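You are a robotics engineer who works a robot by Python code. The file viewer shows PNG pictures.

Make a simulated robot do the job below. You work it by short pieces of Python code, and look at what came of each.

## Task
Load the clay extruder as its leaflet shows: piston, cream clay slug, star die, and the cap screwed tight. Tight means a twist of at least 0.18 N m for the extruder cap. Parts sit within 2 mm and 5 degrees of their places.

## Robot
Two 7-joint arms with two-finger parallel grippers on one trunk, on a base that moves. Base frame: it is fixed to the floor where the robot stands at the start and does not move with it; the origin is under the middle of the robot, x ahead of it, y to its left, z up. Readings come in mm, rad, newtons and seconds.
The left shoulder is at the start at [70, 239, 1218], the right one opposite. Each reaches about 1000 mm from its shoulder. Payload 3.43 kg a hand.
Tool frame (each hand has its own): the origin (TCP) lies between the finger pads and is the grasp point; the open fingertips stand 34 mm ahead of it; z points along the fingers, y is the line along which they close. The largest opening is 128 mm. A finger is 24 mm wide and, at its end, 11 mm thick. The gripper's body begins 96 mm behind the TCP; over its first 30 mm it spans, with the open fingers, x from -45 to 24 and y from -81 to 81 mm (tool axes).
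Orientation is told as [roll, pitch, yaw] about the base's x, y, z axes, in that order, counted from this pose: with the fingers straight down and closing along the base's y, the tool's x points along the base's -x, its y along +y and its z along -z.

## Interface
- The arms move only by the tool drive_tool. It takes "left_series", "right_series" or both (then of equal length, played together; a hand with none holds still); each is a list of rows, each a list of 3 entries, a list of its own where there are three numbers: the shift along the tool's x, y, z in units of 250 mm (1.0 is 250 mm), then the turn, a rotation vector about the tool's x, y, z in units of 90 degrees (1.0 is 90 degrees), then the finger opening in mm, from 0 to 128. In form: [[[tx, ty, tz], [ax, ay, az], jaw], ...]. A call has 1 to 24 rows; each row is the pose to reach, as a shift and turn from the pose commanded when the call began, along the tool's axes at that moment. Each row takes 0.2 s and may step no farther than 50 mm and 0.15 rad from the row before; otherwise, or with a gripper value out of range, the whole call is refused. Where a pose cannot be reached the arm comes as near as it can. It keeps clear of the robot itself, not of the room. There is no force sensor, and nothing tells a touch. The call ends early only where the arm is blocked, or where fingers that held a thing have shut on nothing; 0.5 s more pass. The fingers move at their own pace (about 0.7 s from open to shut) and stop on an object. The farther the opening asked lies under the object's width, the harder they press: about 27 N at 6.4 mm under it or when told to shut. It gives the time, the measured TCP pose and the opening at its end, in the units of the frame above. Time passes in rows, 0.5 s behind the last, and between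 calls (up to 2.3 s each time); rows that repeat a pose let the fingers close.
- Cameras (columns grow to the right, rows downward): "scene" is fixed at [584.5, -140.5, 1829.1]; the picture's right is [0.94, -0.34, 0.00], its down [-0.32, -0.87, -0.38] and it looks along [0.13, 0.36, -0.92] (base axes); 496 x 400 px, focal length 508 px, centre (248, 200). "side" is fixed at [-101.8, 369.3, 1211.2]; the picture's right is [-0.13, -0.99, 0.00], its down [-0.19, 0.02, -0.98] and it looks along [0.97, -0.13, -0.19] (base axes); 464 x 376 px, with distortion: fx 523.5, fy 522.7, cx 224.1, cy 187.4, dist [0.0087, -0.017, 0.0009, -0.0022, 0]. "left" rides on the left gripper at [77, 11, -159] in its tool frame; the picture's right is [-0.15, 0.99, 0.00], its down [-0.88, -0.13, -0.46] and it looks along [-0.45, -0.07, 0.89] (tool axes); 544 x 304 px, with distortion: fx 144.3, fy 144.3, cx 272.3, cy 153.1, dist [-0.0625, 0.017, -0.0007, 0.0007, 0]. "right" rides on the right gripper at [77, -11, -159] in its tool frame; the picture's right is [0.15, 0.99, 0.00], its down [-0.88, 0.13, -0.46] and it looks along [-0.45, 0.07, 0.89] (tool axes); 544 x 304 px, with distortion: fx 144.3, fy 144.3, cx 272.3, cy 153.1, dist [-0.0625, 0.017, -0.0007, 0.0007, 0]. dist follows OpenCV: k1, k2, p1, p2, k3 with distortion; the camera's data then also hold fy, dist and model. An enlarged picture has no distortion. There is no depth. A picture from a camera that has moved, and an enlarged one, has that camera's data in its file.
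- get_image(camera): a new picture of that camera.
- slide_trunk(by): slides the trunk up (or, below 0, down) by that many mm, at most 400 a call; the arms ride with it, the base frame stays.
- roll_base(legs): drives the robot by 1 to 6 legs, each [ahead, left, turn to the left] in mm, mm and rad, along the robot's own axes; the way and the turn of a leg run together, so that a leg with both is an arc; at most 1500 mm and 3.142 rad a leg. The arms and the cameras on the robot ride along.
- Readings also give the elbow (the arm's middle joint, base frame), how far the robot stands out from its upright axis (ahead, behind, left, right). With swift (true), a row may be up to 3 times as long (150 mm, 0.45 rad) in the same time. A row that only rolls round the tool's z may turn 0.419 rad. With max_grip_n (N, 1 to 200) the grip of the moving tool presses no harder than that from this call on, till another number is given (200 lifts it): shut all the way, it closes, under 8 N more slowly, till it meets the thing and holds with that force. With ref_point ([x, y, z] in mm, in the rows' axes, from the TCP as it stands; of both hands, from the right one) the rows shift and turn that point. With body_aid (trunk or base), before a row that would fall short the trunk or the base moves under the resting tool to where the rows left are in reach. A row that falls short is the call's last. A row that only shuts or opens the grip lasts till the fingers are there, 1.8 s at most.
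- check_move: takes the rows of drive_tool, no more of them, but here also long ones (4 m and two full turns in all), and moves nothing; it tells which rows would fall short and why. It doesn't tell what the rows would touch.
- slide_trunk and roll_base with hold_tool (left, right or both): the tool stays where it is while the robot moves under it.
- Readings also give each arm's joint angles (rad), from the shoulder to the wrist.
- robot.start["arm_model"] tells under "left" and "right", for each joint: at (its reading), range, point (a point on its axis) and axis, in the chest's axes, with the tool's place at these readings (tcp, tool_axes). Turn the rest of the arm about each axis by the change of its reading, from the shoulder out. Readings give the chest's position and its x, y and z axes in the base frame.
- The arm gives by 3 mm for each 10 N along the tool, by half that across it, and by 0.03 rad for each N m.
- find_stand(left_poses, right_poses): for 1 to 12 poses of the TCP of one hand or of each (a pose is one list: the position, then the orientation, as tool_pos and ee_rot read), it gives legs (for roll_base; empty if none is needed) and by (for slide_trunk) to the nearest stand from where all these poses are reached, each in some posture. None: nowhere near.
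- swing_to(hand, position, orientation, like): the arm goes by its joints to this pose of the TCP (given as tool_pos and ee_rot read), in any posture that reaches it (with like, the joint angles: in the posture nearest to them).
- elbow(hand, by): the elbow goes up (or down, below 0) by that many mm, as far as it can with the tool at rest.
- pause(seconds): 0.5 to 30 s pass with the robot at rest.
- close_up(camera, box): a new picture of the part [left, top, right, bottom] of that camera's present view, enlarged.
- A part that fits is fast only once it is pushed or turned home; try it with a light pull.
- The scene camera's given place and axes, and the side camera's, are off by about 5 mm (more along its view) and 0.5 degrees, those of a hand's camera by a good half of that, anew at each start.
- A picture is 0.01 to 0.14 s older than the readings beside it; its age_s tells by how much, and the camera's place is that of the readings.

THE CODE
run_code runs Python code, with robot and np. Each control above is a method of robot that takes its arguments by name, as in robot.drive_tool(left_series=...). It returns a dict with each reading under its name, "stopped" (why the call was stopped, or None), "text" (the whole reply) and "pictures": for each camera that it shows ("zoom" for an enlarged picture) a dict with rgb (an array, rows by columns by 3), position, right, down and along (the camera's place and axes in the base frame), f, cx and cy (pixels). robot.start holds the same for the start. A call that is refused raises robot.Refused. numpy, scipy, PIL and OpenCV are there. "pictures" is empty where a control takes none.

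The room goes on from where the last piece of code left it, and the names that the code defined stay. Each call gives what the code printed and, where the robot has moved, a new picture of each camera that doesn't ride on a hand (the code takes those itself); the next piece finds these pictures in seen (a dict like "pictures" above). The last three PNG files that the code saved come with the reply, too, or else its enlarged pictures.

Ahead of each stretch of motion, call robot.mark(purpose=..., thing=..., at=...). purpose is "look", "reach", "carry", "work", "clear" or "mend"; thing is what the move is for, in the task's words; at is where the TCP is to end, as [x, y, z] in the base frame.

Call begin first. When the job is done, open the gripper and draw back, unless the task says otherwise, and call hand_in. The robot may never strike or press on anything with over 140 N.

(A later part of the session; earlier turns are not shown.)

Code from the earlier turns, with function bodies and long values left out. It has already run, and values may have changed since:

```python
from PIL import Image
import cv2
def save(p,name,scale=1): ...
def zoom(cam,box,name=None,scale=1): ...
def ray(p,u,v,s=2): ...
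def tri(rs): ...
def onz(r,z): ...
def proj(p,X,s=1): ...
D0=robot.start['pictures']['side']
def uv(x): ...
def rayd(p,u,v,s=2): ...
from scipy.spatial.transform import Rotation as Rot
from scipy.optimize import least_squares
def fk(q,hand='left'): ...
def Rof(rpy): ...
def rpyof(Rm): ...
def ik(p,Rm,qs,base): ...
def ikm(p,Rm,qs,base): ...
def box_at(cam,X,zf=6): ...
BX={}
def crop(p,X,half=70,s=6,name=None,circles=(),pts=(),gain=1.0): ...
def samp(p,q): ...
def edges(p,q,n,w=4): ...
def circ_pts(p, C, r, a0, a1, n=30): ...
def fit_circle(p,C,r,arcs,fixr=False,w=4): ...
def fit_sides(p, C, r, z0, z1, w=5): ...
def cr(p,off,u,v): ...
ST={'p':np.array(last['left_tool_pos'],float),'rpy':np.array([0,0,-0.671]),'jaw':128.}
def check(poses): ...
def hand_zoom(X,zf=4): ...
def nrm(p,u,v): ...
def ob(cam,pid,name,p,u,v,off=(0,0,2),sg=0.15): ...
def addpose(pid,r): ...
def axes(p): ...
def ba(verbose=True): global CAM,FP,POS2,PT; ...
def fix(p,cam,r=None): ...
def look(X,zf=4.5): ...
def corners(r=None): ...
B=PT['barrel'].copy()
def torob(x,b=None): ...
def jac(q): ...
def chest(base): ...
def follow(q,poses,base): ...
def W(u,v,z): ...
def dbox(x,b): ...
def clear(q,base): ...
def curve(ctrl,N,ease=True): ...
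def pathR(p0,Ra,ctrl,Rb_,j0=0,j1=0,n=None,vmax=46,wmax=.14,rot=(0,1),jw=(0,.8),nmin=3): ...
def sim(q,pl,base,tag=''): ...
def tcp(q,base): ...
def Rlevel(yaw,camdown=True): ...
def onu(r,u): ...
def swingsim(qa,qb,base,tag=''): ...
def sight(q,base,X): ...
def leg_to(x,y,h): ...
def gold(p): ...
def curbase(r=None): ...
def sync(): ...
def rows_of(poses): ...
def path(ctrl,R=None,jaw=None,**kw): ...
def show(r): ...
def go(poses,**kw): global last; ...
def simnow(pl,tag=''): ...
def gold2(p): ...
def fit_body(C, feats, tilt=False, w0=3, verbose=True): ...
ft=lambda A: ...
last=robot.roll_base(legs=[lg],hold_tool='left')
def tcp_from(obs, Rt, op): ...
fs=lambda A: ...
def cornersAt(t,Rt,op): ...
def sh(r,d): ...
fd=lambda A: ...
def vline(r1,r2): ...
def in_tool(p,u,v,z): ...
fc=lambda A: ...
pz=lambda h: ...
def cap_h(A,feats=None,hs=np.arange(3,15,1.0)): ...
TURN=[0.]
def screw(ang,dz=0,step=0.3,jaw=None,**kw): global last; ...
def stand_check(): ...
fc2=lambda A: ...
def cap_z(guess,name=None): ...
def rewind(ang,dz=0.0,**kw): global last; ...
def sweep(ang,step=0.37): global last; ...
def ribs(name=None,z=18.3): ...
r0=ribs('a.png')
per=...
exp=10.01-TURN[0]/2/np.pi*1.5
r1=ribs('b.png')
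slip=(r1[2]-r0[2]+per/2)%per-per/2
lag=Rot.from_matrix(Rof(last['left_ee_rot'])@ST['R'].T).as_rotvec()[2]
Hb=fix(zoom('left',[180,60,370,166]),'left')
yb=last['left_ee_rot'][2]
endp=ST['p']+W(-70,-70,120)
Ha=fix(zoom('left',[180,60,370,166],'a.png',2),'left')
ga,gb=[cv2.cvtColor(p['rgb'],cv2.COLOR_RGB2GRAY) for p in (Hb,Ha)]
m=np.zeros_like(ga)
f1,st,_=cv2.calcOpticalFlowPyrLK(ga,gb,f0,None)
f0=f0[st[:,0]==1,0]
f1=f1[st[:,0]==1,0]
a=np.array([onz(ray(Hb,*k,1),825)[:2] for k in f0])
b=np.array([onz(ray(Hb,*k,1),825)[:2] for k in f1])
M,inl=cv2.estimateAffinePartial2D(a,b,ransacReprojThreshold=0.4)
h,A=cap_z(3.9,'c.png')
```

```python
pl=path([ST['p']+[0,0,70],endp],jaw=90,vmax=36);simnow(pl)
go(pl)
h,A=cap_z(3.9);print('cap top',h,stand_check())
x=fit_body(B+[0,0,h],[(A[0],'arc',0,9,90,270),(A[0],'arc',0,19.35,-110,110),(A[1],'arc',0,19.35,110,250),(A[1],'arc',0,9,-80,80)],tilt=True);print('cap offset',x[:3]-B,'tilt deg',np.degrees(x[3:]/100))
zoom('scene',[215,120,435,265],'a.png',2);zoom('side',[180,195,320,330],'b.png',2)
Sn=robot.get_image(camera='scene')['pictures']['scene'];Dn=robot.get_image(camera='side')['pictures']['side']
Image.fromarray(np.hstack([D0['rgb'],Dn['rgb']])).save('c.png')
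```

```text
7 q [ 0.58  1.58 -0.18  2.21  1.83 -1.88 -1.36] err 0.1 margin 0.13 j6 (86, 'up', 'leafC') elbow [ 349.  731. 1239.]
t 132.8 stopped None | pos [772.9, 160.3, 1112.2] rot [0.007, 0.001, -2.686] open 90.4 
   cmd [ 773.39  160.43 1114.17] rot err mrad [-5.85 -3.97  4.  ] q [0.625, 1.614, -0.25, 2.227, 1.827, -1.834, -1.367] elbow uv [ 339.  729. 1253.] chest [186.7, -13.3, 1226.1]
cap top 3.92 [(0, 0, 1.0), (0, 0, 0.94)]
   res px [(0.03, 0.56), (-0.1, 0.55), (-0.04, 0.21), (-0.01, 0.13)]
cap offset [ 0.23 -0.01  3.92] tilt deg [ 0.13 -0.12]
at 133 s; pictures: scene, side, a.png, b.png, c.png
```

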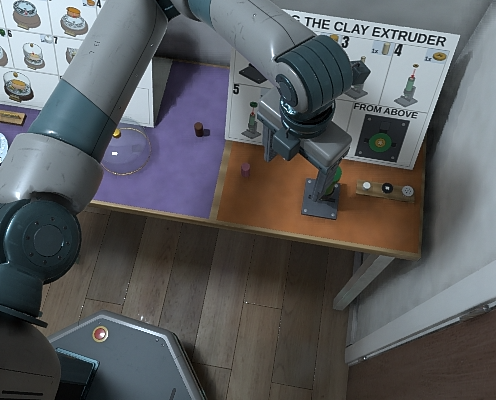

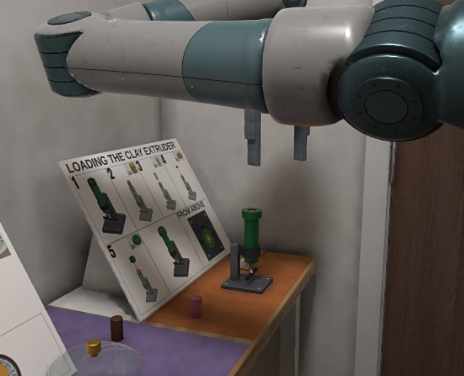

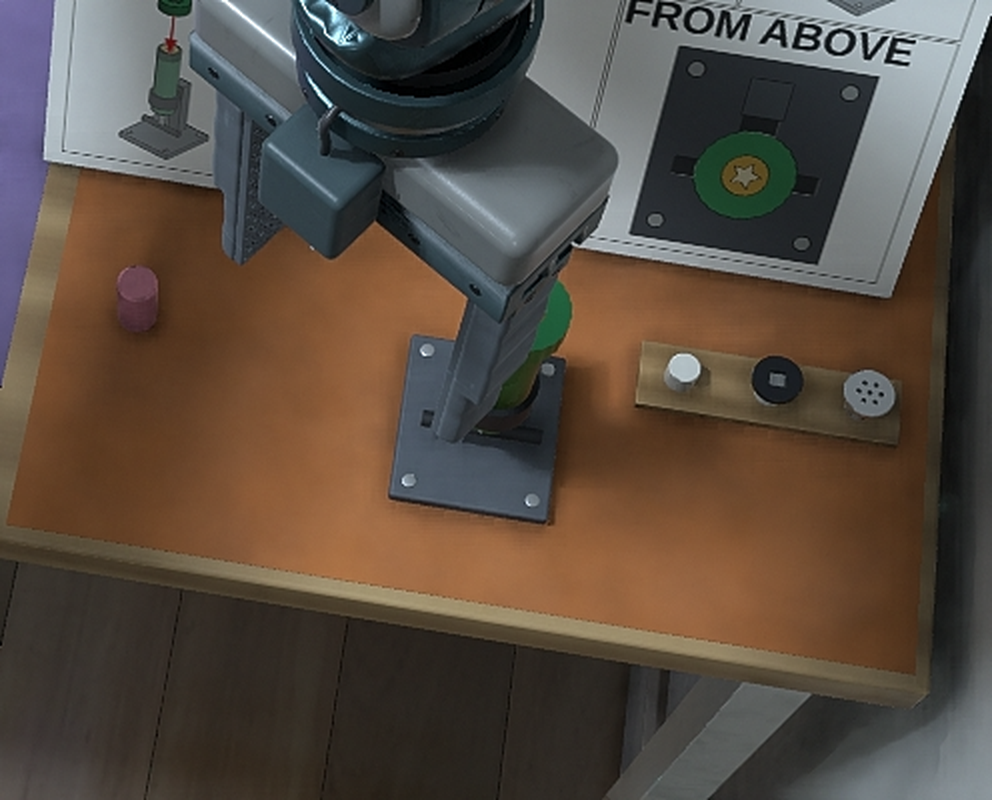

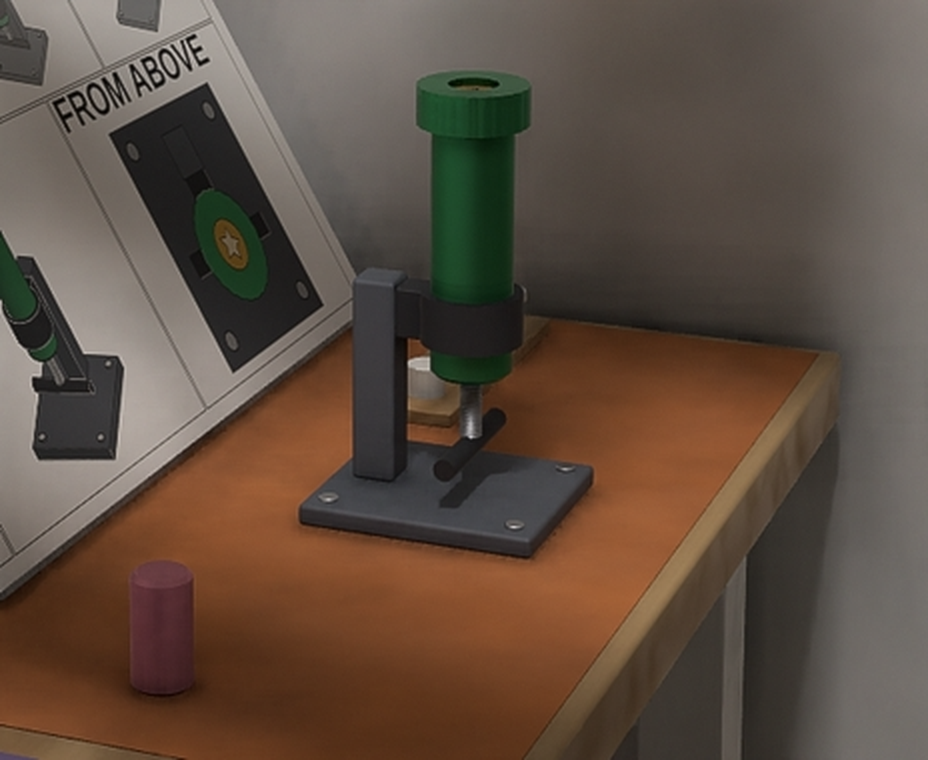

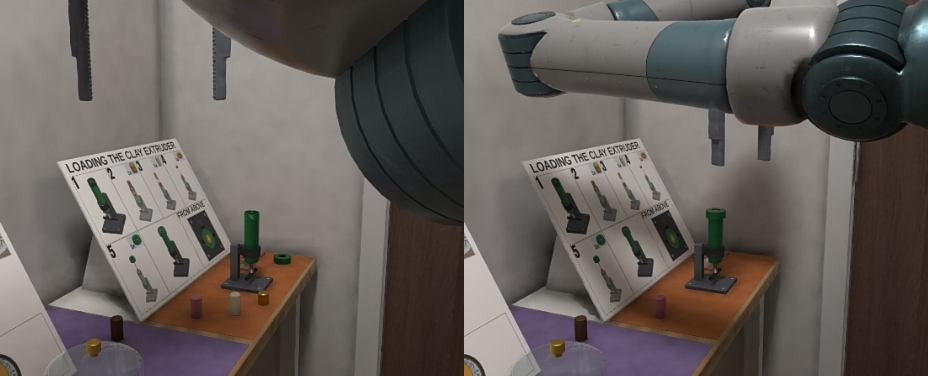

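Request:
hand_in()

```text
Handed in.
```

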